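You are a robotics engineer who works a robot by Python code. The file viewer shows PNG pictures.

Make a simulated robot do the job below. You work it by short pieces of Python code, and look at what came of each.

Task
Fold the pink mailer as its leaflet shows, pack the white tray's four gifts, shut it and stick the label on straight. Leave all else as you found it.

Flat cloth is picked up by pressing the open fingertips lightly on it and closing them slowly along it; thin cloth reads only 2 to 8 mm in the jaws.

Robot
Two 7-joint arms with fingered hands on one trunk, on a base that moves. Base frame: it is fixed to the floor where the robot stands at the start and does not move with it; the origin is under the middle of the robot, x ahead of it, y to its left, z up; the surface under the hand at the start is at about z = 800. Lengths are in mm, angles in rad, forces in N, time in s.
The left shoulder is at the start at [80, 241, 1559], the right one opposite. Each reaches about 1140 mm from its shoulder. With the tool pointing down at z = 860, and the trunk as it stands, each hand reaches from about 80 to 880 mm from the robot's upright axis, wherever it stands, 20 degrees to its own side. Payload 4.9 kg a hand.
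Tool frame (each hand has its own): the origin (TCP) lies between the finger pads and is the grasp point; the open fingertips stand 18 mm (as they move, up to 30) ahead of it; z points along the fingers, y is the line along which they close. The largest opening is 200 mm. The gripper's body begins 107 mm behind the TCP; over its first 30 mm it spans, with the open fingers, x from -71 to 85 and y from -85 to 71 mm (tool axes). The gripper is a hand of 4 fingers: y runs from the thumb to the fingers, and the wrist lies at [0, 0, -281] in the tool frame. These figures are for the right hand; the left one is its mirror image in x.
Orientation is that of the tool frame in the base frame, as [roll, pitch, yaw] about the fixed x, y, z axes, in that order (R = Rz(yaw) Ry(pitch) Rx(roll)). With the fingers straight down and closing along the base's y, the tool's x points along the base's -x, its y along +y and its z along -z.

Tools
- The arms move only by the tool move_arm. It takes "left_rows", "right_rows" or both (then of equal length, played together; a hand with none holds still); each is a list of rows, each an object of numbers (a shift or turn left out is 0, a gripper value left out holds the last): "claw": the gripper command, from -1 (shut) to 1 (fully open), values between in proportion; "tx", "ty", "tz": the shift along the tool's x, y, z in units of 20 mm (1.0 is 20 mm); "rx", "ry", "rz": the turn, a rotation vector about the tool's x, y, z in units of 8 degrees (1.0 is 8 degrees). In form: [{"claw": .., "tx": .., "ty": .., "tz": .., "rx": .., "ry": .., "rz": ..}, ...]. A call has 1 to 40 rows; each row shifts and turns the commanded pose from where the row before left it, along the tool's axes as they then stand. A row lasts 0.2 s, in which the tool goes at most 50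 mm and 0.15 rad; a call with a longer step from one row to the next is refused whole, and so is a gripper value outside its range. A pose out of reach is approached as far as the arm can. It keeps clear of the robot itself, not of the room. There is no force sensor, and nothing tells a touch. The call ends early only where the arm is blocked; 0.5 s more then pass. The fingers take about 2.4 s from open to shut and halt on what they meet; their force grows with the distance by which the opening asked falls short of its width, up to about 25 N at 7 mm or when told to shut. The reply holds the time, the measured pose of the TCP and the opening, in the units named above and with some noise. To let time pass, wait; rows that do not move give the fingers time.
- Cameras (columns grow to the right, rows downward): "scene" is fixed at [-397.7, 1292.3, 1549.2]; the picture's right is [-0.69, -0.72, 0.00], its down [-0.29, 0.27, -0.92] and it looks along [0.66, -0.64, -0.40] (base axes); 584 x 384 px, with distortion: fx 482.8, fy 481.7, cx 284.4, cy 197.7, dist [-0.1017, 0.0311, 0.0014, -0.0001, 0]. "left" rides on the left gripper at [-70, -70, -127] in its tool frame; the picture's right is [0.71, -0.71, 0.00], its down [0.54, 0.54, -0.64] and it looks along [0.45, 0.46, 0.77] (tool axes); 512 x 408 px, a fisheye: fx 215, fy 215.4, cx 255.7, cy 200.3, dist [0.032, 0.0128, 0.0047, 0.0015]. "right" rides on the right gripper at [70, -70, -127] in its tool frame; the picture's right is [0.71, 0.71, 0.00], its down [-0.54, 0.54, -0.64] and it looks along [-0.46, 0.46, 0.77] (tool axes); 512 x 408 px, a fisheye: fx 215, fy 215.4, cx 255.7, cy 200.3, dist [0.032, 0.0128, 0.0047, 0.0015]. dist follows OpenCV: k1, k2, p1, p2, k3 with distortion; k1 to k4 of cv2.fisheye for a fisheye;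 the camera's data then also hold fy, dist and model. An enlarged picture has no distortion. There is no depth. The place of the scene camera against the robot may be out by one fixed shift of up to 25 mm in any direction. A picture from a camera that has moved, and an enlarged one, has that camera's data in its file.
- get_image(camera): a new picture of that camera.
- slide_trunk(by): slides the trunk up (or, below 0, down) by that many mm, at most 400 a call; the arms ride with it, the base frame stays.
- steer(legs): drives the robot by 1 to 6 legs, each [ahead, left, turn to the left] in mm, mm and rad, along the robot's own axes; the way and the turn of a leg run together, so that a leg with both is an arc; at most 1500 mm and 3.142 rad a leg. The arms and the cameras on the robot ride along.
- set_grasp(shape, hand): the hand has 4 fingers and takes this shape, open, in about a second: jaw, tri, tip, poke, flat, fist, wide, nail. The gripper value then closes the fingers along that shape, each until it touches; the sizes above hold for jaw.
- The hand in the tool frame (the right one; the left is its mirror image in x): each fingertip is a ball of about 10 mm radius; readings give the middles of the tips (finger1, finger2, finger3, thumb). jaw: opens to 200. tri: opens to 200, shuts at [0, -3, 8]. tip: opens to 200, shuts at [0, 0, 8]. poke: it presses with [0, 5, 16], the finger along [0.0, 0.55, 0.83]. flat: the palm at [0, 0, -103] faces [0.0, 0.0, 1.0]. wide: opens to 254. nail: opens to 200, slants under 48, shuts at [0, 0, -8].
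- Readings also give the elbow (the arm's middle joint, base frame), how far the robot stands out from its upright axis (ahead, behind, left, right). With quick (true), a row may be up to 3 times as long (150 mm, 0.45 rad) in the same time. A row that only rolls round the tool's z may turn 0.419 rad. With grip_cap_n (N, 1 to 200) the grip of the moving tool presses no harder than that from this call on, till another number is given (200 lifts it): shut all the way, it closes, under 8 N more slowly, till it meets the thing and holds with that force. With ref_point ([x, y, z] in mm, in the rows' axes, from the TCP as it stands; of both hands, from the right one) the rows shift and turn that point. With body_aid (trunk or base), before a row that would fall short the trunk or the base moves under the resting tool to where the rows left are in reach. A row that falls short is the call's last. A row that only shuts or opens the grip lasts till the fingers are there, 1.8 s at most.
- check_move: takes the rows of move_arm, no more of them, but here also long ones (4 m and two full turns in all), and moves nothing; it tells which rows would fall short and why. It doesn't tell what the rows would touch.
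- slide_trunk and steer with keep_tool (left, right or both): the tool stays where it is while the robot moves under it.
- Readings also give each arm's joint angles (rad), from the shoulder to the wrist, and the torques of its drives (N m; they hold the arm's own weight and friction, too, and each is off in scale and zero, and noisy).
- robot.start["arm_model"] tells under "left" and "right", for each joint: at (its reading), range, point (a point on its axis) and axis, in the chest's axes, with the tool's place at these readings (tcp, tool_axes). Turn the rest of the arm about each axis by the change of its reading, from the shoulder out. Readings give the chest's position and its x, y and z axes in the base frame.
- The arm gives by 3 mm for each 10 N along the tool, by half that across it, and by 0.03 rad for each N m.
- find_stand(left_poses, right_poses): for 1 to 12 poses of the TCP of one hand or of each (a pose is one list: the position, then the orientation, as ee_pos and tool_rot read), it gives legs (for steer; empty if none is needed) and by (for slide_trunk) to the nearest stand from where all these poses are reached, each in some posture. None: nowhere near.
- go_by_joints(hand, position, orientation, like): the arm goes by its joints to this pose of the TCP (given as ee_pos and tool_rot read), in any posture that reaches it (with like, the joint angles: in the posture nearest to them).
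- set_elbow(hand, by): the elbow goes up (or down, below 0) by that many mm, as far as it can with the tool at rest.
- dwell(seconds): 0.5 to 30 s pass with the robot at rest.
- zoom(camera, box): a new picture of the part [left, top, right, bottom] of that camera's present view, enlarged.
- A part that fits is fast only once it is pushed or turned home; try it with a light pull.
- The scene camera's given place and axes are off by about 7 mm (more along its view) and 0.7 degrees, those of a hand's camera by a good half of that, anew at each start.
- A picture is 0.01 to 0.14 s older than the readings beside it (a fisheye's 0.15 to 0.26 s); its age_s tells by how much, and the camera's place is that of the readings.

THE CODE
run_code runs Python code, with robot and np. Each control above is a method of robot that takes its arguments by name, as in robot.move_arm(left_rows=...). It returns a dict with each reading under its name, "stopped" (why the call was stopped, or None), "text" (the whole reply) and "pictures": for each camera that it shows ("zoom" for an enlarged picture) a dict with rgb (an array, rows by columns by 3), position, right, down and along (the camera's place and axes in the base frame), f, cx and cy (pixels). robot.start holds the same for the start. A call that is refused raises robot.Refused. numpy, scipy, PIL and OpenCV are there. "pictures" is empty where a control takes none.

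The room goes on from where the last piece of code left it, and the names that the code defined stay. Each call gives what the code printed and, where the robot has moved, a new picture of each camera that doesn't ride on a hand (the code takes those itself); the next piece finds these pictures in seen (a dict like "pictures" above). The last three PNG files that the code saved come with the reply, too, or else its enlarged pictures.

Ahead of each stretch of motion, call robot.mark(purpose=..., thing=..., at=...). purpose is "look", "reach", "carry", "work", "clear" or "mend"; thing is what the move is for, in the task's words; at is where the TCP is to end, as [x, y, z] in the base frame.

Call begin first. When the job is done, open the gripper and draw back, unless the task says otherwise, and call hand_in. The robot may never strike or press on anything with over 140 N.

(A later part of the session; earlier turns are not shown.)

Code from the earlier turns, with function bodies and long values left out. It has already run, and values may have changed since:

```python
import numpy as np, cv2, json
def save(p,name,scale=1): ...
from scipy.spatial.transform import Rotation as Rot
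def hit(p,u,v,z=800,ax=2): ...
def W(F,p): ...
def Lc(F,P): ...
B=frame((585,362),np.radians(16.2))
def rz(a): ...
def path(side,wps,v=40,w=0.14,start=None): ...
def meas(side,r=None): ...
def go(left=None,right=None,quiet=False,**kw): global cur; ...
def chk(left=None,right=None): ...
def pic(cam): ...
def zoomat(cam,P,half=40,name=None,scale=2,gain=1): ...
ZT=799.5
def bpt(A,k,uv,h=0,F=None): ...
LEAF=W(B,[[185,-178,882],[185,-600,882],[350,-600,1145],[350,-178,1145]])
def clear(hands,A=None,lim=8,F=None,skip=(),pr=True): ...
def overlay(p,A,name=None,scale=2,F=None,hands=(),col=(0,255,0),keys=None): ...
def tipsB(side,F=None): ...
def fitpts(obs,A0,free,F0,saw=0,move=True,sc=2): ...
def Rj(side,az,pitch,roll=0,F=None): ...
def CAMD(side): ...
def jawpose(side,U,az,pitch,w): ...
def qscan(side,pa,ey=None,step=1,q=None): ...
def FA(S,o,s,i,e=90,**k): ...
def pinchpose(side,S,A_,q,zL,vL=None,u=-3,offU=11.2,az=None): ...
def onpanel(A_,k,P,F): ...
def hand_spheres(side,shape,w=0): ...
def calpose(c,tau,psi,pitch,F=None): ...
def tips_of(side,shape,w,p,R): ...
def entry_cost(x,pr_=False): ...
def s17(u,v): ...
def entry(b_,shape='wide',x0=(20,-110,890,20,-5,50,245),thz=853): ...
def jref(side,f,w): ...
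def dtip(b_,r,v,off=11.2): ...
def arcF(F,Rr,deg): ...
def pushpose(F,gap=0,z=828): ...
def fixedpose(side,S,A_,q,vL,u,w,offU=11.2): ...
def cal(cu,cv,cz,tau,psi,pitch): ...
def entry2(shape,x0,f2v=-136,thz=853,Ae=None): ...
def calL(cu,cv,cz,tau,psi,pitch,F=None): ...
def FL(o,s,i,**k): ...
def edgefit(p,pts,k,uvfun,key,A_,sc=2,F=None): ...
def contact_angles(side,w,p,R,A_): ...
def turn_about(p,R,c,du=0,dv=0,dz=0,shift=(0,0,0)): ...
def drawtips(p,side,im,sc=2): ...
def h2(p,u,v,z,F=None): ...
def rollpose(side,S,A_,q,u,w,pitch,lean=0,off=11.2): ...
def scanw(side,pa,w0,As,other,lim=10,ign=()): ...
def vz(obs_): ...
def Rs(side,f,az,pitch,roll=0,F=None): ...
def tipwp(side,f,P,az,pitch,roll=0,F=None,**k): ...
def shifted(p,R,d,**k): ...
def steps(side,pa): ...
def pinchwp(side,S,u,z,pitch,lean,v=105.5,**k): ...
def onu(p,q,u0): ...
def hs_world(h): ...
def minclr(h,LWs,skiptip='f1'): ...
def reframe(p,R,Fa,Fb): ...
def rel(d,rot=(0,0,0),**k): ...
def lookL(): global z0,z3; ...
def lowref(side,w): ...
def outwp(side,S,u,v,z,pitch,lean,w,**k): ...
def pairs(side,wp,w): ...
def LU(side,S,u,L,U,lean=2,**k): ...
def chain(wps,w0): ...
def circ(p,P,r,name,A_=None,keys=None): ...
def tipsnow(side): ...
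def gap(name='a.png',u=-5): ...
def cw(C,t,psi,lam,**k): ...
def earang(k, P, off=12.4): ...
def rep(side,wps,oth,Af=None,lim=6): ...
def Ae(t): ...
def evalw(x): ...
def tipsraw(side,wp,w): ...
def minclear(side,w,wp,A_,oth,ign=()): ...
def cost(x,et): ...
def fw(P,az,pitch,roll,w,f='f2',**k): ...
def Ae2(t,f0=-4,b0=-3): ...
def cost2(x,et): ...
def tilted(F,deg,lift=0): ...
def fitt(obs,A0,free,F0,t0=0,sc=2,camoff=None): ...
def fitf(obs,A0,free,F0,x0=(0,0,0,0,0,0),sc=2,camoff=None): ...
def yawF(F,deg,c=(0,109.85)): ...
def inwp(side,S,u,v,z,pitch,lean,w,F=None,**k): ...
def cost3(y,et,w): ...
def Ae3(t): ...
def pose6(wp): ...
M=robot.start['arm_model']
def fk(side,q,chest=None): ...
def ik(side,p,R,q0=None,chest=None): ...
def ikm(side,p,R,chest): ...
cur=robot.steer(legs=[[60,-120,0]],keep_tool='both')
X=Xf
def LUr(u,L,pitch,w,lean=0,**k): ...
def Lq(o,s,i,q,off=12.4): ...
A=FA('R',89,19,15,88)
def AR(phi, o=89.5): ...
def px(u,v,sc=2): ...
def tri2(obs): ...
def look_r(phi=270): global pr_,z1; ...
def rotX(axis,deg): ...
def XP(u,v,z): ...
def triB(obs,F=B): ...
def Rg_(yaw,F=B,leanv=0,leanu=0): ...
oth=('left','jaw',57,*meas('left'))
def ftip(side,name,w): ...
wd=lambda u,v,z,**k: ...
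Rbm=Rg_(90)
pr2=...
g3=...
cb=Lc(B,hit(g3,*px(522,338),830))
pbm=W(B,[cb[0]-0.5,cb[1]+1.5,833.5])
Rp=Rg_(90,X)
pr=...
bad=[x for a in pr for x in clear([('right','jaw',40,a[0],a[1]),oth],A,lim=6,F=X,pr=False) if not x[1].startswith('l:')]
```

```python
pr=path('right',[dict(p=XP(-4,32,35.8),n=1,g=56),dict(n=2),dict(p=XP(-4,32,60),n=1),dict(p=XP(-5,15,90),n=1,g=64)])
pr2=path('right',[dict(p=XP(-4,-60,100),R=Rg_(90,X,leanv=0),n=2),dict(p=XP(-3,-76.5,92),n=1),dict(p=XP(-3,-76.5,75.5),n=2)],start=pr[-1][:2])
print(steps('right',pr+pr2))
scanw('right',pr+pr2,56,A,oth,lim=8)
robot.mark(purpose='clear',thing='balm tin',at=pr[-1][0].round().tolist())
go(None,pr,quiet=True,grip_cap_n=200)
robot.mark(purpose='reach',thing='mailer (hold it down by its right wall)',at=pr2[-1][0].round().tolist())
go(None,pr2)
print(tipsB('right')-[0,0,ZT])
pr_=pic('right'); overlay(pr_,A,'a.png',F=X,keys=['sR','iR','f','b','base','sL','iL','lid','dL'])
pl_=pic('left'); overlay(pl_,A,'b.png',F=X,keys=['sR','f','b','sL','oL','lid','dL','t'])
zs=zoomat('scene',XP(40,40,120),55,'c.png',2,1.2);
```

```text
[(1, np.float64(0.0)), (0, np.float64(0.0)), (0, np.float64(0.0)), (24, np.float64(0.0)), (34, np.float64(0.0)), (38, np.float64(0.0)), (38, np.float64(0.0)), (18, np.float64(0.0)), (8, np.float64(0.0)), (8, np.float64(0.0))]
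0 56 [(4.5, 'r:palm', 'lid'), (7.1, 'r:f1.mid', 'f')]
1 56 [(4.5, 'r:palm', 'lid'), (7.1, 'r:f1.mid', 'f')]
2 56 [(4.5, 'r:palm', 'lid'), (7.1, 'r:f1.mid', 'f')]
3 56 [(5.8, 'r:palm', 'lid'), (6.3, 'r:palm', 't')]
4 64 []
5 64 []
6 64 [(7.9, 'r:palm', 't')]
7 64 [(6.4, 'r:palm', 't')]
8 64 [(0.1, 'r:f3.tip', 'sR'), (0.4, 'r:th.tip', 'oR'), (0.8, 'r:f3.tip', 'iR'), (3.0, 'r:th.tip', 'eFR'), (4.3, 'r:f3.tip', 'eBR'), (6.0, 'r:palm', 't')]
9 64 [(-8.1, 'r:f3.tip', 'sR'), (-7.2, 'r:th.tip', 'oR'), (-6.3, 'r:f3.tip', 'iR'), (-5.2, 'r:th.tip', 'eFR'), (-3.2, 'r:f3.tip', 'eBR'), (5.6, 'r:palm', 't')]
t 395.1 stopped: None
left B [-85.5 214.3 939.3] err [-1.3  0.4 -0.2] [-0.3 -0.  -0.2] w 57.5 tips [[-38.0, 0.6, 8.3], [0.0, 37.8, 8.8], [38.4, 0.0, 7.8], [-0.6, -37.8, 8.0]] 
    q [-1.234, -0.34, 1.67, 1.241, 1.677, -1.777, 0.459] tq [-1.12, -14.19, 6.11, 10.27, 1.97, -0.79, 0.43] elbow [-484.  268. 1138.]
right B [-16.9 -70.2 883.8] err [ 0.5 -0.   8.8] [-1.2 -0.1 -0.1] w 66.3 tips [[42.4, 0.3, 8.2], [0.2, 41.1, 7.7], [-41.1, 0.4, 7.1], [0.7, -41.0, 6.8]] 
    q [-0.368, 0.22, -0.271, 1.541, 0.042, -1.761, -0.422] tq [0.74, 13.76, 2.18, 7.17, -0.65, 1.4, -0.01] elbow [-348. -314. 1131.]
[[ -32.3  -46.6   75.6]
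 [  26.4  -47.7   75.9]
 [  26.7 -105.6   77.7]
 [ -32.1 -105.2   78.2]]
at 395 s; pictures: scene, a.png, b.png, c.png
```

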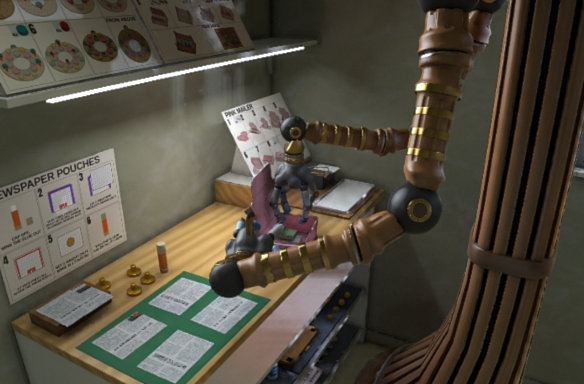

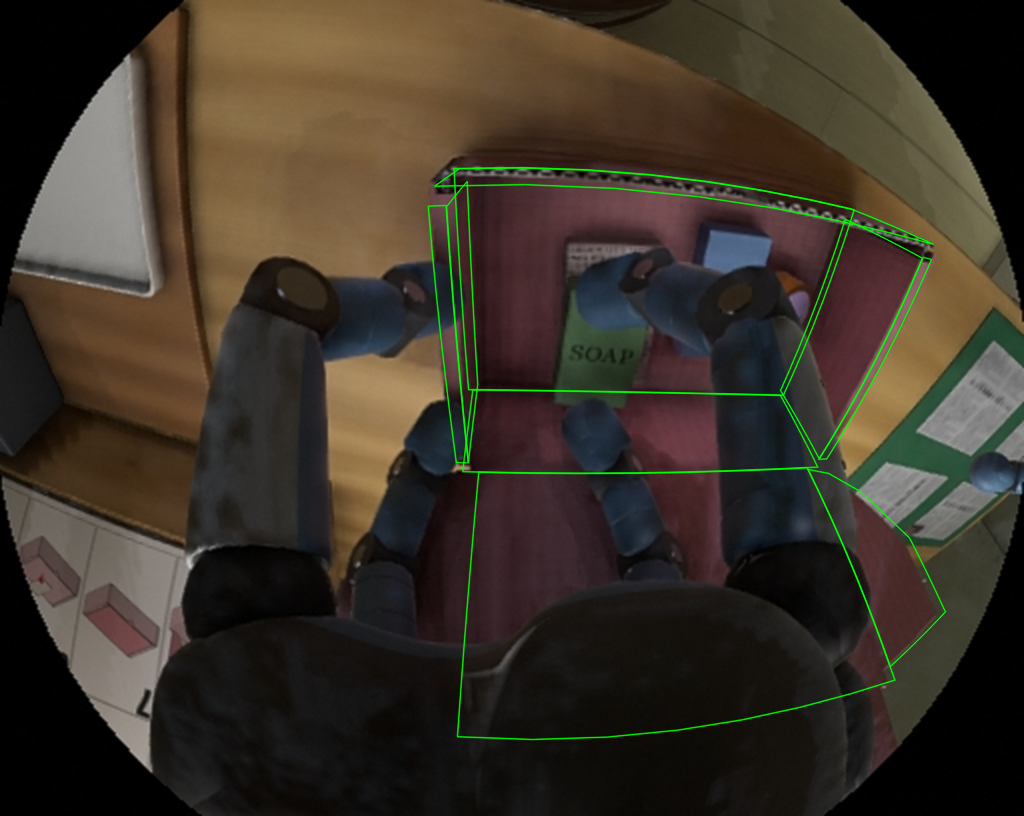

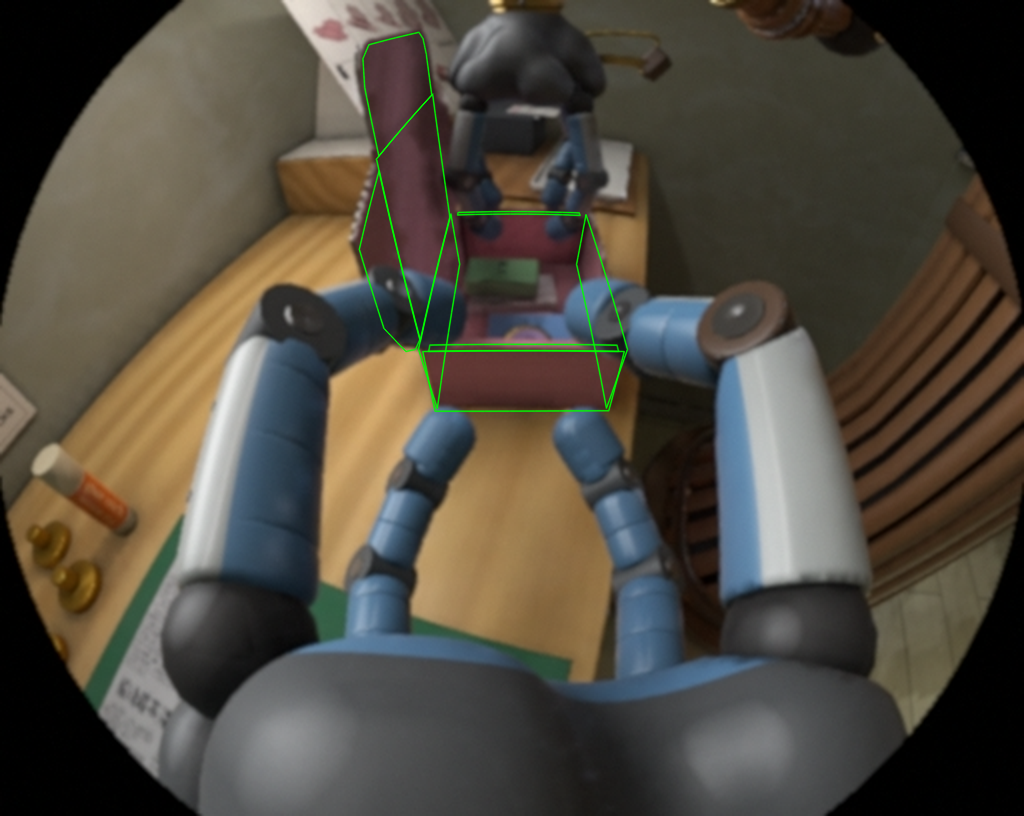

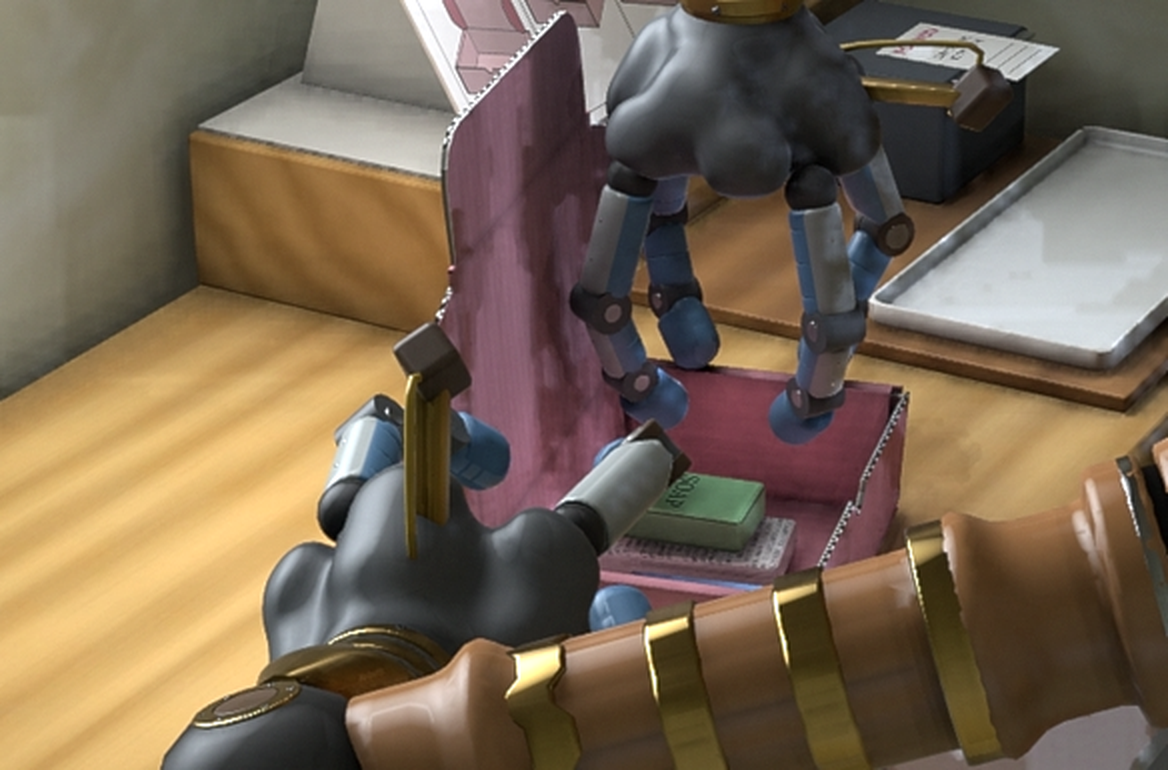

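```python
A['lid']=0.3
def LidP(n,h,v,A_=None,F=None): return bpt(A_ or A,'lid',(129.7+h,v),n,F or X)
print(Lc(X,LidP(0,0,0))-[0,0,ZT],Lc(X,LidP(10,100,0))-[0,0,ZT])
def dwp(side,n,v,w,ref='front',h=72,yaw=8,pitch=0,**k):
    sg=1 if side=='left' else -1
    lean=90-A['b']-A['lid']
    R=rotX([0,1,0],lean)@Rj(side,-sg*(90+yaw),pitch)
    fr=R.T@(rotX([0,1,0],lean)@Rj(side,-sg*(90+yaw),0)@np.cross([0,0,1.],CAMD(side)))
    if (R@fr)@X['R'][:,0]>0: fr=-fr
    r=fr*(w/2+10)/2**.5*(1 if ref=='front' else -1)+[0,0,8]
    return dict(p=LidP(n,h,sg*v)-R@r,R=R,ref=r,**k)
def Uf(th,q=37): t=np.radians(th); return q*np.sin(t)-12.4*np.cos(t),97.5+q*np.cos(t)+12.4*np.sin(t)
def flapwps(side,yaw):
    W_=[dwp(side,-28,190,62,yaw=yaw,g=62,n=4),dwp(side,-27,137,62,yaw=yaw,n=2)]; T_=[0,0]
    for th in (0,30,60,85,110): W_.append(dwp(side,*Uf(th),62,yaw=yaw,n=2 if th else 1)); T_.append(th)
    for th,back in ((130,13.5),(150,12.6),(165,12.6),(176,12.6)):
        n_,v_=Uf(th); sep=(n_+back)/np.cos(np.radians(yaw)); w=sep*2**.5-20
        W_.append(dwp(side,-back,v_-sep*np.sin(np.radians(yaw)),w,ref='rear',yaw=yaw,g=w,n=2)); T_.append(th)
    return W_,T_
othR=('right','jaw',66,*meas('right'))
for yaw in (8,14):
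    W_,T_=flapwps('left',yaw); w=62
    print('yaw',yaw)
    for wp,th in zip(W_,T_):
        w=wp.get('g',w)
        o=[x for x in clear([('left','jaw',w,wp['p'],wp['R']),othR],dict(A,dL=th),lim=6,F=X,pr=False) if not x[1].startswith('r:')]
        print(th,round(w),(Lc(X,wp['p'])-[0,0,ZT]).round(),o)
    pl=path('left',chain(W_,57)); print(max(s[0] for s in steps('left',pl)),max(s[1] for s in steps('left',pl))); chk(pl)
```

```text
[71.45861485  0.         64.15517549] [ 68.80928979   0.         164.61900519]
Traceback (most recent call last):
  File "code361", line 22, in <module>
    W_,T_=flapwps('left',yaw); w=62
          ~~~~~~~^^^^^^^^^^^^
  File "code361", line 14, in flapwps
    W_=[dwp(side,-28,190,62,yaw=yaw,g=62,n=4),dwp(side,-27,137,62,yaw=yaw,n=2)]; T_=[0,0]
        ~~~^^^^^^^^^^^^^^^^^^^^^^^^^^^^^^^^^^
TypeError: dwp() got multiple values for argument 'n'
at 395 s; pictures: none, as the robot has not moved
```

```python
def dwp(side,nn,v,w,ref='front',h=72,yaw=8,pitch=0,**k):
    sg=1 if side=='left' else -1
    lean=90-A['b']-A['lid']
    R=rotX([0,1,0],lean)@Rj(side,-sg*(90+yaw),pitch)
    fr=np.cross([0,0,1.],CAMD(side))
    if (R@fr)@X['R'][:,0]>0: fr=-fr
    r=fr*(w/2+10)/2**.5*(1 if ref=='front' else -1)+[0,0,8]
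    return dict(p=LidP(nn,h,sg*v)-R@r,R=R,ref=r,**k)
for yaw in (8,14):
    W_,T_=flapwps('left',yaw); w=62
    print('yaw',yaw)
    for wp,th in zip(W_,T_):
        w=wp.get('g',w)
        o=[x for x in clear([('left','jaw',w,wp['p'],wp['R']),othR],dict(A,dL=th),lim=6,F=X,pr=False) if not x[1].startswith('r:')]
        print(th,round(w),(Lc(X,wp['p'])-[0,0,ZT]).round(),o)
    pl=path('left',chain(W_,57)); print(max(s[0] for s in steps('left',pl)),max(s[1] for s in steps('left',pl))); chk(pl)
```

```text
yaw 8
0 62 [134. 194. 132.] []
0 62 [133. 141. 132.] []
0 62 [119. 138. 133.] [(-3.1, 'l:th.dist', 'dL')]
30 62 [ 99. 140. 134.] [(1.2, 'l:th.tip', 'dL')]
60 62 [ 81. 131. 136.] [(1.3, 'l:f3.tip', 'dL')]
85 62 [ 71. 117. 136.] [(1.2, 'l:th.tip', 'dL')]
110 62 [ 68. 100. 137.] [(1.3, 'l:f3.tip', 'dL')]
130 51 [ 66.  88. 137.] [(1.3, 'l:f3.tip', 'dL'), (2.4, 'l:f2.tip', 'lid')]
150 40 [ 70.  77. 136.] [(1.2, 'l:th.tip', 'dL'), (1.4, 'l:f2.tip', 'lid')]
165 29 [ 73.  70. 136.] [(1.2, 'l:th.tip', 'dL'), (1.4, 'l:f1.tip', 'lid')]
176 19 [ 77.  67. 136.] [(1.2, 'l:th.tip', 'dL'), (1.4, 'l:f1.tip', 'lid')]
32 3.4
left hand would fall short: row 3, 4 (row 3: joint 1 at its end (1 is at the shoulder); short by 14.0 mm and 0.035 rad; another posture of the arm reaches the last pose; with body_aid the robot looks for a place from which the rows are in reach)
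left fingertips at the last pose, as now bent (base frame): [[608.0, 458.0, 960.0], [605.0, 456.0, 906.0], [556.0, 434.0, 910.0], [559.0, 436.0, 964.0]]
yaw 14
0 62 [135. 191. 132.] []
0 62 [134. 138. 132.] []
0 62 [119. 135. 133.] [(-1.6, 'l:th.dist', 'dL')]
30 62 [ 99. 136. 134.] [(1.2, 'l:th.tip', 'dL')]
60 62 [ 81. 127. 136.] [(1.3, 'l:f3.tip', 'dL')]
85 62 [ 71. 114. 136.] [(1.2, 'l:th.tip', 'dL')]
110 62 [ 68.  97. 137.] [(1.3, 'l:f3.tip', 'dL')]
130 53 [ 67.  85. 137.] [(1.3, 'l:f3.tip', 'dL'), (2.4, 'l:f2.tip', 'lid')]
150 41 [ 70.  74. 136.] [(1.2, 'l:th.tip', 'dL'), (1.5, 'l:f2.tip', 'lid')]
165 30 [ 74.  68. 136.] [(1.2, 'l:th.tip', 'dL'), (1.4, 'l:f2.tip', 'lid')]
176 20 [ 77.  66. 136.] [(1.2, 'l:th.tip', 'dL'), (1.5, 'l:f1.tip', 'lid')]
32 4.5
left hand would fall short: row 3, 4, 6 (row 3: joint 1 at its end (1 is at the shoulder); short by 24.0 mm and 0.052 rad; another posture of the arm reaches the last pose; with body_aid the robot looks for a place from which the rows are in reach)
left fingertips at the last pose, as now bent (base frame): [[611.0, 454.0, 960.0], [607.0, 452.0, 906.0], [556.0, 436.0, 910.0], [560.0, 438.0, 964.0]]
at 395 s; pictures: scene
```

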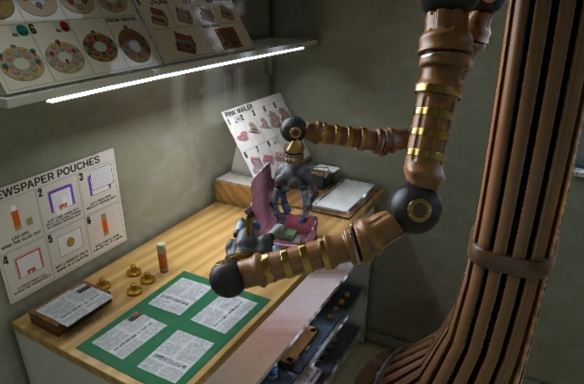

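```python
def elbow_of(side,q):
    m=M[side] if isinstance(M,dict) else robot.start['arm_model'][side]; T=np.eye(4)
    for a0,a,pt,ax in list(zip(m['at'],q,m['point'],m['axis']))[:3]:
        Rm=Rot.from_rotvec(np.array(ax)*(a-a0)).as_matrix(); Hm=np.eye(4); Hm[:3,:3]=Rm; Hm[:3,3]=np.array(pt)-Rm@pt; T=T@Hm
    return Lc(B,np.array(cur['chest position'])+np.array(cur['chest axes']).T@(T@np.r_[m['point'][3],1])[:3]).round()
print(type(M))
M=robot.start['arm_model']
for yaw in (0,8):
    W_,T_=flapwps('left',yaw)
    for wp in [W_[0],W_[1],W_[5],W_[-1]]:
        for q0 in ([-1.5,-0.6,1.8,1.2,1.7,-1.8,0.4],[1.0,0.4,-0.6,1.2,1.7,-1.8,0.4]):
            q,e=ik('left',wp['p'],wp['R'],q0); print(yaw,q.round(2),round(e,1),elbow_of('left',q))
```

```text
<class 'dict'>
0 [-1.82 -0.66  1.57  0.79  2.38 -1.53  0.27] 26.7 [-369.  365. 1206.]
0 [ 0.87  0.6  -0.57  0.37  1.75 -1.85  0.19] 0.2 [-279.  309. 1209.]
0 [-1.82 -0.61  1.57  0.87  2.34 -1.45  0.31] 24.2 [-373.  348. 1193.]
0 [ 0.89  0.47 -0.59  0.61  1.75 -1.77  0.31] 0.0 [-310.  277. 1177.]
0 [-1.73 -0.37  1.88  0.98  1.94 -1.63  0.42] 0.0 [-408.  276. 1147.]
0 [ 1.07  0.24 -0.6   0.98  1.61 -1.81  0.45] 0.0 [-389.  219. 1132.]
0 [-1.78 -0.34  1.87  1.01  1.94 -1.55  0.43] 0.0 [-403.  258. 1141.]
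0 [ 1.    0.21 -0.62  1.01  1.64 -1.72  0.47] 0.0 [-389.  201. 1128.]
8 [-1.82 -0.67  1.57  0.83  2.32 -1.57  0.3 ] 51.0 [-367.  370. 1210.]
8 [ 0.77  0.7  -0.6   0.19  1.74 -1.91  0.1 ] 16.5 [-235.  312. 1239.]
8 [-1.82 -0.63  1.57  0.91  2.29 -1.5   0.34] 49.4 [-372.  353. 1196.]
8 [ 0.69  0.68 -0.57  0.2   1.77 -1.87  0.1 ] 5.7 [-224.  288. 1233.]
8 [-1.82 -0.57  1.57  0.9   2.25 -1.57  0.31] 10.3 [-377.  333. 1183.]
8 [ 0.97  0.36 -0.65  0.81  1.67 -1.86  0.38] 0.0 [-349.  250. 1152.]
8 [-1.82 -0.52  1.57  0.98  2.21 -1.48  0.36] 16.6 [-381.  316. 1172.]
8 [ 0.9   0.33 -0.66  0.85  1.7  -1.78  0.4 ] 0.0 [-346.  232. 1147.]
at 395 s; pictures: none, as the robot has not moved
```

```python
def dwp(side,nn,v,w,ref='front',h=62,yaw=0,pitch=45,**k):
    sg=1 if side=='left' else -1
    lean=90-A['b']-A['lid']
    R=rotX([0,1,0],lean)@rotX([0,0,1],-sg*yaw)@Rj(side,-sg*90,pitch)
    fr=np.cross([0,0,1.],CAMD(side))
    if (R@fr)@X['R'][:,0]>0: fr=-fr
    r=(fr*(1 if ref=='front' else -1)+CAMD(side))*(w/2+10)/2**.5+[0,0,8]
    return dict(p=LidP(nn,h,sg*v)-R@r,R=R,ref=r,**k)
def flapwps(side,yaw,pitch,h=62):
    kw=dict(yaw=yaw,pitch=pitch,h=h)
    W_=[dwp(side,-28,182,62,g=62,n=5,**dict(kw,h=h+15)),dwp(side,-26,137,62,n=2,**kw)]; T_=[0,0]
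    for th in (0,30,60,85,110): W_.append(dwp(side,*Uf(th),62,n=2 if th else 1,**kw)); T_.append(th)
    for th,back in ((130,13.5),(150,12.6),(165,12.6),(176,12.6)):
        n_,v_=Uf(th); sep=(n_+back)/np.cos(np.radians(yaw)); w=sep*2**.5-20
        W_.append(dwp(side,-back,v_-sep*np.sin(np.radians(yaw)),w,ref='rear',g=w,n=2,**kw)); T_.append(th)
    return W_,T_
print(Lc(B,LEAF).round())
for side,k in (('left','dL'),('right','dR')):
  for yaw,pitch in ((0,45),):
    W_,T_=flapwps(side,yaw,pitch); w=62
    print(side,'yaw',yaw,pitch)
    for wp,th in zip(W_,T_):
        w=wp.get('g',w)
        o=[x for x in clear([(side,'jaw',w,wp['p'],wp['R'])]+([othR] if side=='left' else []),dict(A,**{k:th}),lim=12,F=X,pr=False) if side=='right' or not x[1].startswith('r:')]
        q,e=ik(side,wp['p'],wp['R'])
        print(th,round(w),(Lc(X,wp['p'])-[0,0,ZT]).round(),q.round(2),round(e),o)
    if side=='left':
        pl=path('left',chain(W_,57)); print(max(s[0] for s in steps('left',pl)),max(s[1] for s in steps('left',pl))); chk(pl)
```

```text
[[ 185. -178.  882.]
 [ 185. -600.  882.]
 [ 350. -600. 1145.]
 [ 350. -178. 1145.]]
left yaw 0 45
0 62 [133. 208. 122.] [-1.69 -0.58  1.75  1.35  1.37 -1.47  0.87] 0 []
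0 62 [130. 163. 107.] [-1.73 -0.54  1.73  1.37  1.32 -1.42  0.9 ] 0 [(-5.7, 'l:th.mid', 'dL')]
0 62 [116. 161. 108.] [-1.67 -0.5   1.71  1.41  1.29 -1.45  0.91] 0 [(-12.4, 'l:th.mid', 'dL')]
30 62 [ 96. 162. 110.] [-1.58 -0.46  1.68  1.47  1.24 -1.49  0.92] 0 [(-7.0, 'l:th.mid', 'dL')]
60 62 [ 78. 153. 111.] [-1.5  -0.41  1.64  1.53  1.19 -1.53  0.92] 0 [(1.3, 'l:th.tip', 'dL')]
85 62 [ 68. 139. 112.] [-1.45 -0.37  1.6   1.57  1.15 -1.54  0.94] 0 [(1.2, 'l:th.tip', 'dL')]
110 62 [ 65. 123. 112.] [-1.44 -0.34  1.59  1.59  1.13 -1.54  0.95] 0 [(1.3, 'l:th.tip', 'dL'), (7.8, 'l:f1.tip', 'lid')]
130 50 [ 64. 106. 115.] [-1.45 -0.32  1.58  1.61  1.11 -1.54  0.97] 0 [(1.3, 'l:th.tip', 'dL'), (2.4, 'l:f1.tip', 'lid')]
150 39 [ 67.  92. 117.] [-1.48 -0.32  1.59  1.61  1.1  -1.53  1.  ] 0 [(1.2, 'l:th.tip', 'dL'), (1.5, 'l:f1.tip', 'lid')]
165 28 [ 71.  83. 120.] [-1.52 -0.32  1.61  1.61  1.1  -1.52  1.02] 0 [(1.2, 'l:th.tip', 'dL'), (1.4, 'l:f2.tip', 'lid')]
176 19 [ 75.  77. 122.] [-1.55 -0.33  1.62  1.61  1.11 -1.51  1.03] 0 [(1.2, 'l:th.tip', 'dL'), (1.5, 'l:f1.tip', 'lid')]
25 7.0
every row is in reach
left fingertips at the last pose, as now bent (base frame): [[609.0, 454.0, 932.0], [587.0, 485.0, 894.0], [541.0, 456.0, 898.0], [563.0, 426.0, 936.0]]
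right yaw 0 45
0 62 [ 133. -208.  122.] [-0.19  0.63  0.34  0.82  0.52 -1.75  0.49] 0 [(-11.4, 'r:f2.prox', 'leaflet'), (2.4, 'r:f2.tip', 'woodbox')]
0 62 [ 130. -163.  107.] [-0.25  0.6   0.33  0.83  0.55 -1.69  0.53] 0 [(-11.3, 'r:f2.prox', 'leaflet'), (-5.7, 'r:th.mid', 'dR'), (2.2, 'r:f2.mid', 'woodbox')]
0 62 [ 116. -161.  108.] [-0.27  0.55  0.32  0.92  0.57 -1.72  0.56] 0 [(-12.4, 'r:th.mid', 'dR'), (-7.2, 'r:f2.prox', 'leaflet'), (2.6, 'r:f2.mid', 'woodbox')]
30 62 [  96. -162.  110.] [-0.27  0.49  0.31  1.02  0.6  -1.75  0.58] 0 [(-7.0, 'r:th.mid', 'dR'), (6.3, 'r:f2.prox', 'woodbox'), (6.5, 'r:f2.prox', 'leaflet')]
60 62 [  78. -153.  111.] [-0.28  0.43  0.29  1.11  0.63 -1.77  0.62] 0 [(1.2, 'r:th.tip', 'dR')]
85 62 [  68. -139.  112.] [-0.3   0.39  0.27  1.16  0.66 -1.76  0.66] 0 [(1.2, 'r:th.tip', 'dR')]
110 62 [  65. -123.  112.] [-0.32  0.38  0.25  1.19  0.67 -1.75  0.68] 0 [(1.3, 'r:th.tip', 'dR'), (7.8, 'r:f1.tip', 'lid')]
130 50 [  64. -106.  115.] [-0.34  0.37  0.24  1.21  0.69 -1.74  0.72] 0 [(1.3, 'r:th.tip', 'dR'), (2.4, 'r:f1.tip', 'lid')]
150 39 [ 67. -92. 117.] [-0.36  0.37  0.23  1.21  0.69 -1.72  0.74] 0 [(1.3, 'r:th.tip', 'dR'), (1.5, 'r:f1.tip', 'lid')]
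165 28 [ 71. -83. 120.] [-0.37  0.38  0.24  1.2   0.69 -1.71  0.75] 0 [(1.2, 'r:th.tip', 'dR'), (1.5, 'r:f1.tip', 'lid')]
176 19 [ 75. -77. 122.] [-0.38  0.39  0.24  1.19  0.69 -1.71  0.76] 0 [(1.2, 'r:th.tip', 'dR'), (1.5, 'r:f1.tip', 'lid')]
at 395 s; pictures: scene
```

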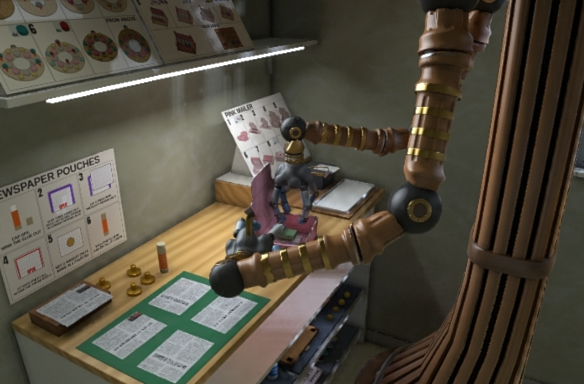

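```python
kw=dict(yaw=0,pitch=45,h=60)
WL=[dwp('left',-34,185,62,g=62,n=5,**dict(kw,h=72)),dwp('left',-35,139,62,n=2,**kw),dwp('left',-12,138,62,n=1,**kw)]
for th in (30,60,85,110): WL.append(dwp('left',*Uf(th),62,n=2,**kw))
pl=path('left',chain(WL,57)); print(steps('left',pl))
scanw('left',pl[:7],57,A,othR,lim=10)
chk(pl)
```

```text
[(26, np.float64(7.0)), (26, np.float64(7.0)), (26, np.float64(7.0)), (26, np.float64(7.0)), (26, np.float64(7.0)), (24, np.float64(0.0)), (24, np.float64(0.0)), (23, np.float64(0.0)), (10, np.float64(0.0)), (10, np.float64(0.0)), (10, np.float64(0.0)), (10, np.float64(0.0)), (8, np.float64(0.0)), (8, np.float64(0.0)), (8, np.float64(0.0)), (8, np.float64(0.0))]
0 58 []
1 59 []
2 60 []
3 61 []
4 62 []
5 62 []
6 62 [(2.0, 'l:th.mid', 'dL')]
every row is in reach
left fingertips at the last pose, as now bent (base frame): [[576.0, 488.0, 920.0], [554.0, 519.0, 882.0], [508.0, 490.0, 886.0], [531.0, 460.0, 924.0]]
at 395 s; pictures: scene
```

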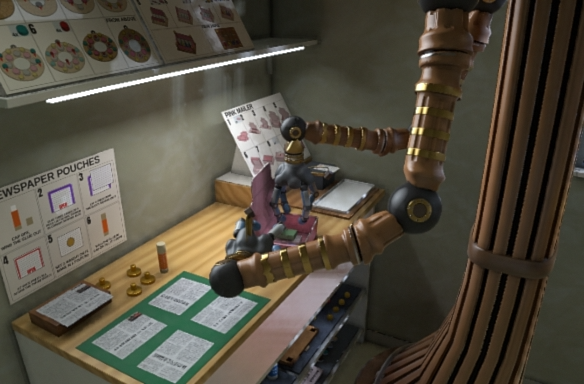

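```python
WL=[dwp('left',-37,185,62,g=62,n=5,**dict(kw,h=72)),dwp('left',-38,139,62,n=2,**kw)]
pl=path('left',chain(WL,57))
robot.mark(purpose='reach',thing="mailer's left dust flap",at=pl[-1][0].round().tolist())
go(pl,None,quiet=True)
WL=[dwp('left',-12,138,62,n=2,**kw)]+[dwp('left',*Uf(th),62,n=2,**kw) for th in (30,60,85)]
pl=path('left',WL)
robot.mark(purpose='work',thing="mailer's left dust flap (fold it in)",at=pl[-1][0].round().tolist())
go(pl,None)
def look_lid(A_,keys=('sR','f','b','sL','oL','lid','dL','dR','t'),zc=(50,60,120),half=45):
    global pr_,pl_,zs
    print(tipsB('left')-[0,0,ZT]); print(tipsB('right')-[0,0,ZT])
    pr_=pic('right'); overlay(pr_,A_,'a.png',F=X,keys=list(keys))
    pl_=pic('left'); overlay(pl_,A_,'b.png',F=X,keys=list(keys))
    zs=zoomat('scene',XP(*zc),half,'c.png',2,1.2)
look_lid(dict(A,dL=85))
```

```text
t 399.2 stopped: None
left B [ -6.8 158.2 910.8] err [1.  1.4 1.6] [-0.1  0.   0.3] w 62.2 tips [[-40.9, 0.9, 7.3], [-0.1, 40.1, 8.2], [39.8, -0.3, 8.3], [-0.1, -39.7, 7.9]] 
    q [-1.428, -0.454, 1.491, 1.585, 1.239, -1.452, 0.974] tq [-2.1, -11.34, 6.01, 11.35, 2.06, -0.69, 0.34] elbow [-458.  309. 1156.]
right B [-14.7 -70.4 884.3] err [ 2.7 -0.2  9.3] [-1.4 -0.4  0.3] w 63.6 tips [[42.4, 0.3, 8.2], [0.3, 42.1, 7.3], [-42.8, 0.5, 8.3], [-0.3, -42.1, 7.5]] 
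    q [-0.37, 0.218, -0.272, 1.545, 0.037, -1.761, -0.424] tq [0.35, 9.63, 1.37, 6.21, -0.01, 0.45, 0.18] elbow [-355. -314. 1132.]
[[100.  115.3 123.9]
 [ 95.7 154.6  83.4]
 [ 39.1 154.   87.8]
 [ 42.6 114.7 127.7]]
[[ -30.4  -47.6   75.8]
 [  28.9  -47.5   76.8]
 [  30.3 -107.4   77.3]
 [ -29.9 -107.8   78. ]]
at 400 s; pictures: scene, a.png, b.png, c.png
```

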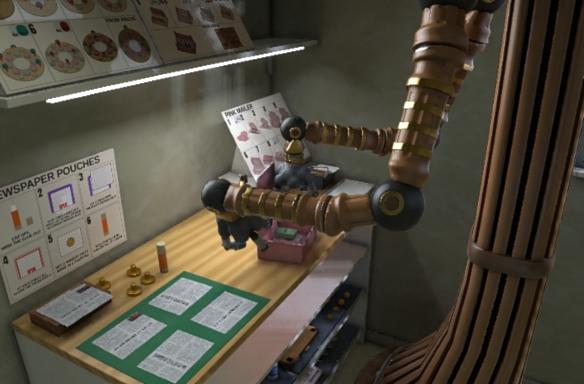

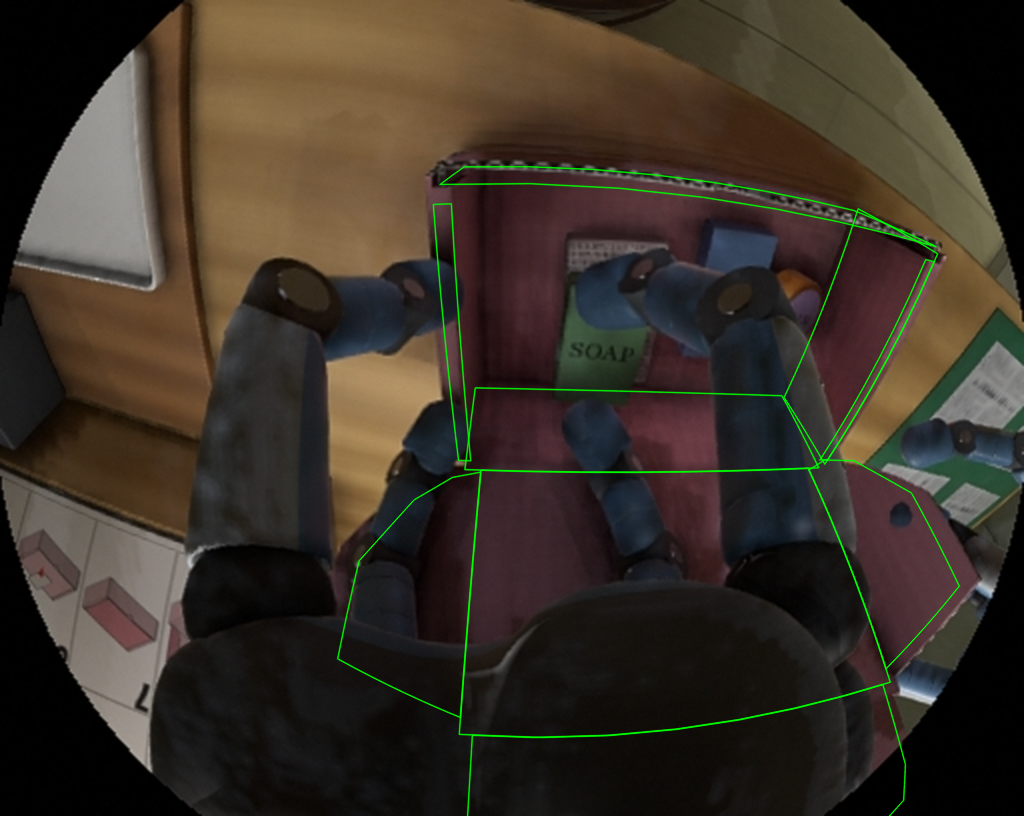

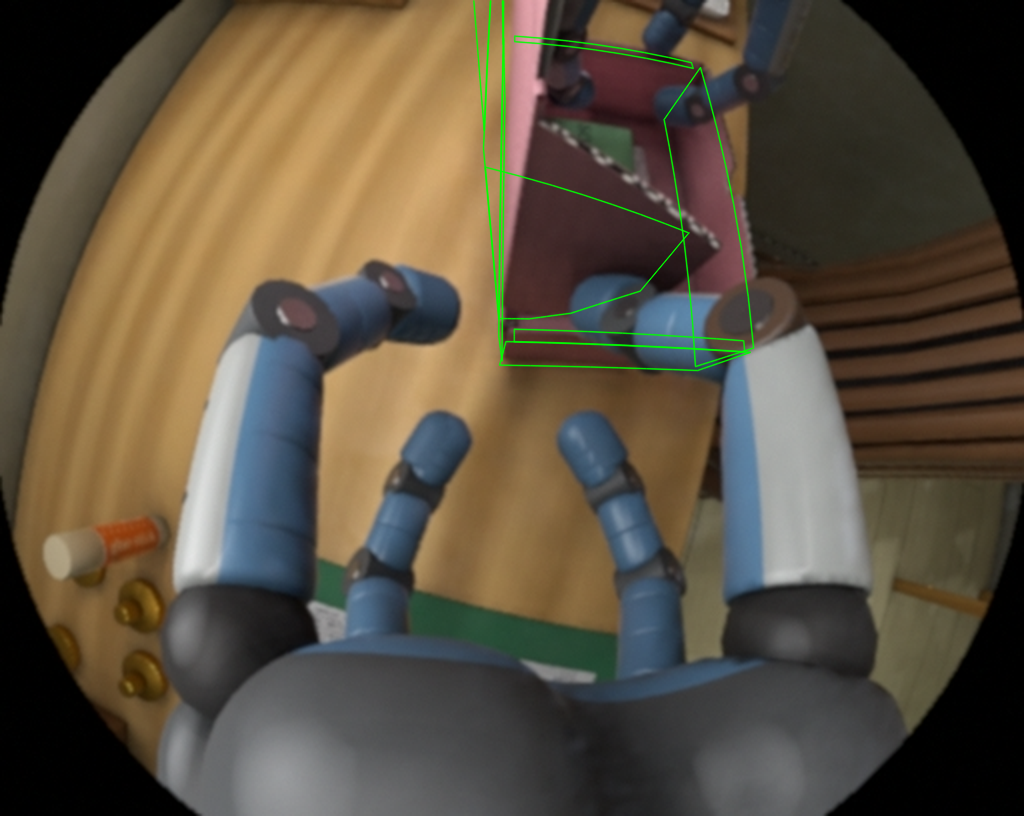

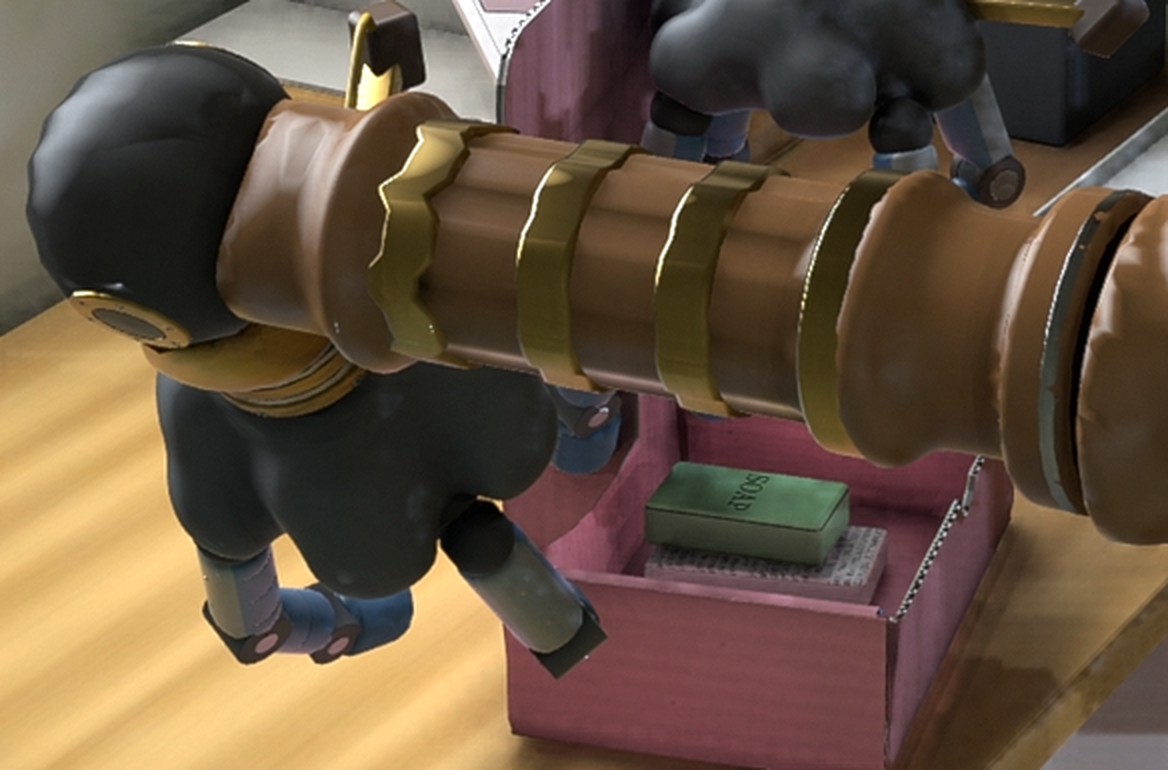

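```python
obs=[(pl_,(543,122),'dL',(251,97.5,0)),(pl_,(716,245),'dL',(233,151,0)),(pr_,(981,580),'dL',(233,151,0)),(pr_,(930,495),'dL',(186,151,0)),(pl_,(506,358),'oL',(66.5,108.7,0)),(pl_,(700,66),'f',(-129.5,-106,0)),(pr_,(436,172),'f',(-129.5,-106,0)),(pr_,(940,246),'f',(-129.5,106,0))]
A1,F1,_=fitpts(obs,dict(A,dL=75,lid=7),['dL','lid'],X)
z=zoomat('left',LidP(15,90,97),60,'a.png',2,1.3); overlay(z,A1,'a.png',F=F1,keys=['lid','dL','t'])
```

```text
shift [-2.5 -4.8 -0.4] saw 0.0 {'dL': 74.1, 'lid': 2.8} res [8.2 4.5 4.5 7.1 0.2 3.4 2.4 4.4]
at 400 s; pictures: a.png
```

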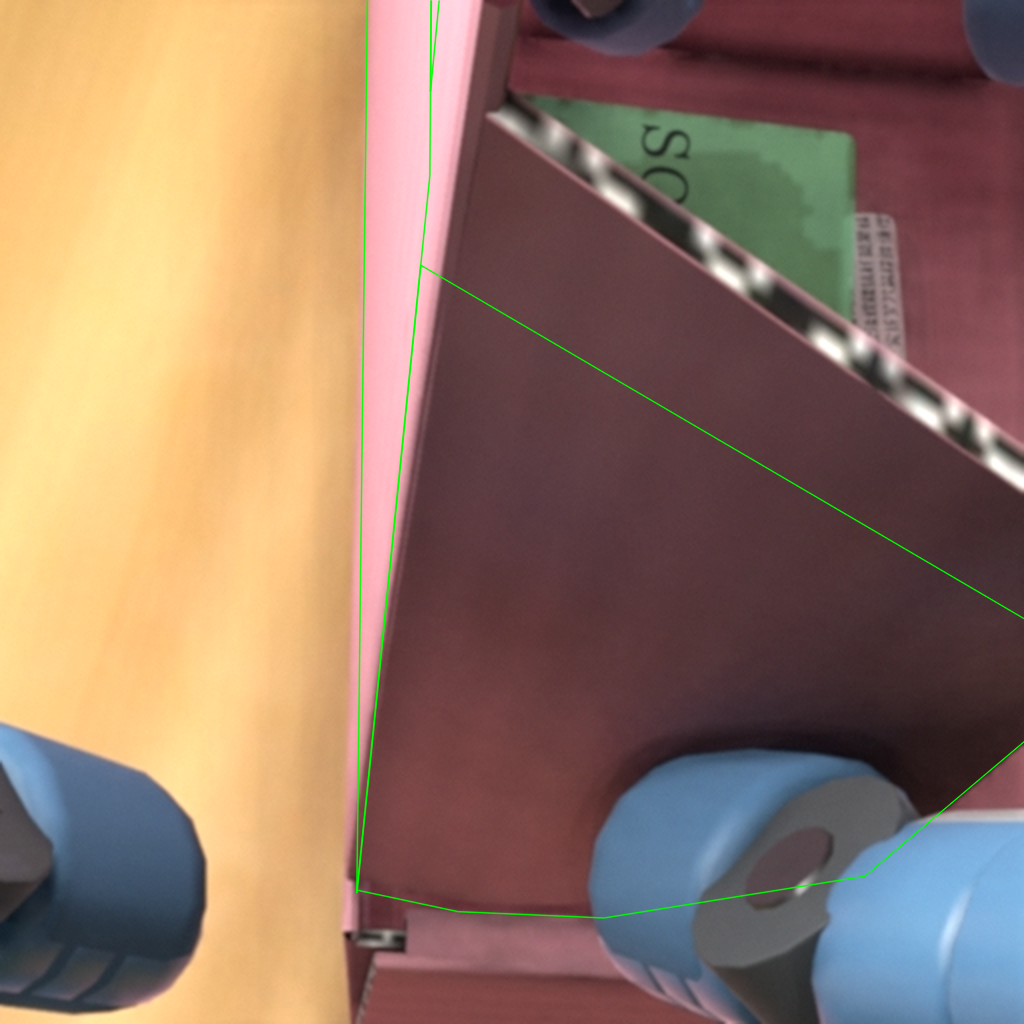

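```python
def creasewps(side,dn,kw):
    W_=[]
    for th in (100,115):
        n_,v_=Uf(th); W_.append(dwp(side,n_+dn,v_,62,n=1,**kw))
    for th,back in ((132,14),(150,12.6),(165,12.4),(176,12)):
        n_,v_=Uf(th); sep=n_+back; w=sep*2**.5-20
        W_.append(dwp(side,-back+dn,v_,w,ref='rear',g=w,n=2 if th<170 else 1,**kw))
    return W_
WL=creasewps('left',3.5,kw)
pl=path('left',chain(WL,62)+[dict(g=0,n=2)]); print(steps('left',pl))
robot.mark(purpose='work',thing="mailer's left dust flap (crease it)",at=pl[-1][0].round().tolist())
go(pl,None)
print(Lc(X,tipsnow('left')).round(1)-[0,0,ZT])
look_lid(dict(A,dL=175,lid=3))
```

```text
[(12, np.float64(0.0)), (10, np.float64(0.0)), (7, np.float64(0.0)), (7, np.float64(0.0)), (7, np.float64(0.0)), (7, np.float64(0.0)), (5, np.float64(0.0)), (5, np.float64(0.0)), (7, np.float64(0.0)), (0, np.float64(0.0)), (0, np.float64(0.0))]
t 402.7 stopped: None
left B [ 11.2  95.9 919.4] err [-0.5 -1.4 -0.6] [-0.1  0.1 -0.3] w 42.3 tips [[-23.8, 0.9, 4.3], [-1.3, 26.1, 6.2], [22.5, -0.4, 3.8], [-0.2, -24.7, 5.8]] 
    q [-1.499, -0.408, 1.487, 1.632, 1.18, -1.422, 1.066] tq [-1.98, -10.78, 6.92, 11.93, 2.01, -0.39, 0.42] elbow [-445.  287. 1148.]
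right B [-14.5 -71.6 884.4] err [ 2.9 -1.4  9.4] [-1.6 -0.7 -0. ] w 63.5 tips [[42.4, 0.3, 8.2], [0.3, 42.1, 7.3], [-44.2, -0.7, 9.2], [-0.3, -42.1, 7.5]] 
    q [-0.37, 0.216, -0.272, 1.546, 0.031, -1.761, -0.419] tq [-0.56, 10.97, 1.0, 6.42, 0.27, 0.79, 0.02] elbow [-355. -314. 1132.]
[[ 87.7  62.8 126.5]
 [ 87.6  85.3 103.5]
 [ 56.1  83.8 108.5]
 [ 54.3  60.1 128.5]]
[[ 87.7  60.9 127. ]
 [ 87.8  83.4 101.7]
 [ 52.6  83.9 107.4]
 [ 53.   59.  129.6]]
[[ -30.3  -48.7   75.7]
 [  29.   -48.9   76.9]
 [  30.1 -110.7   76.8]
 [ -30.2 -108.8   78.2]]
at 403 s; pictures: scene, a.png, b.png, c.png
```

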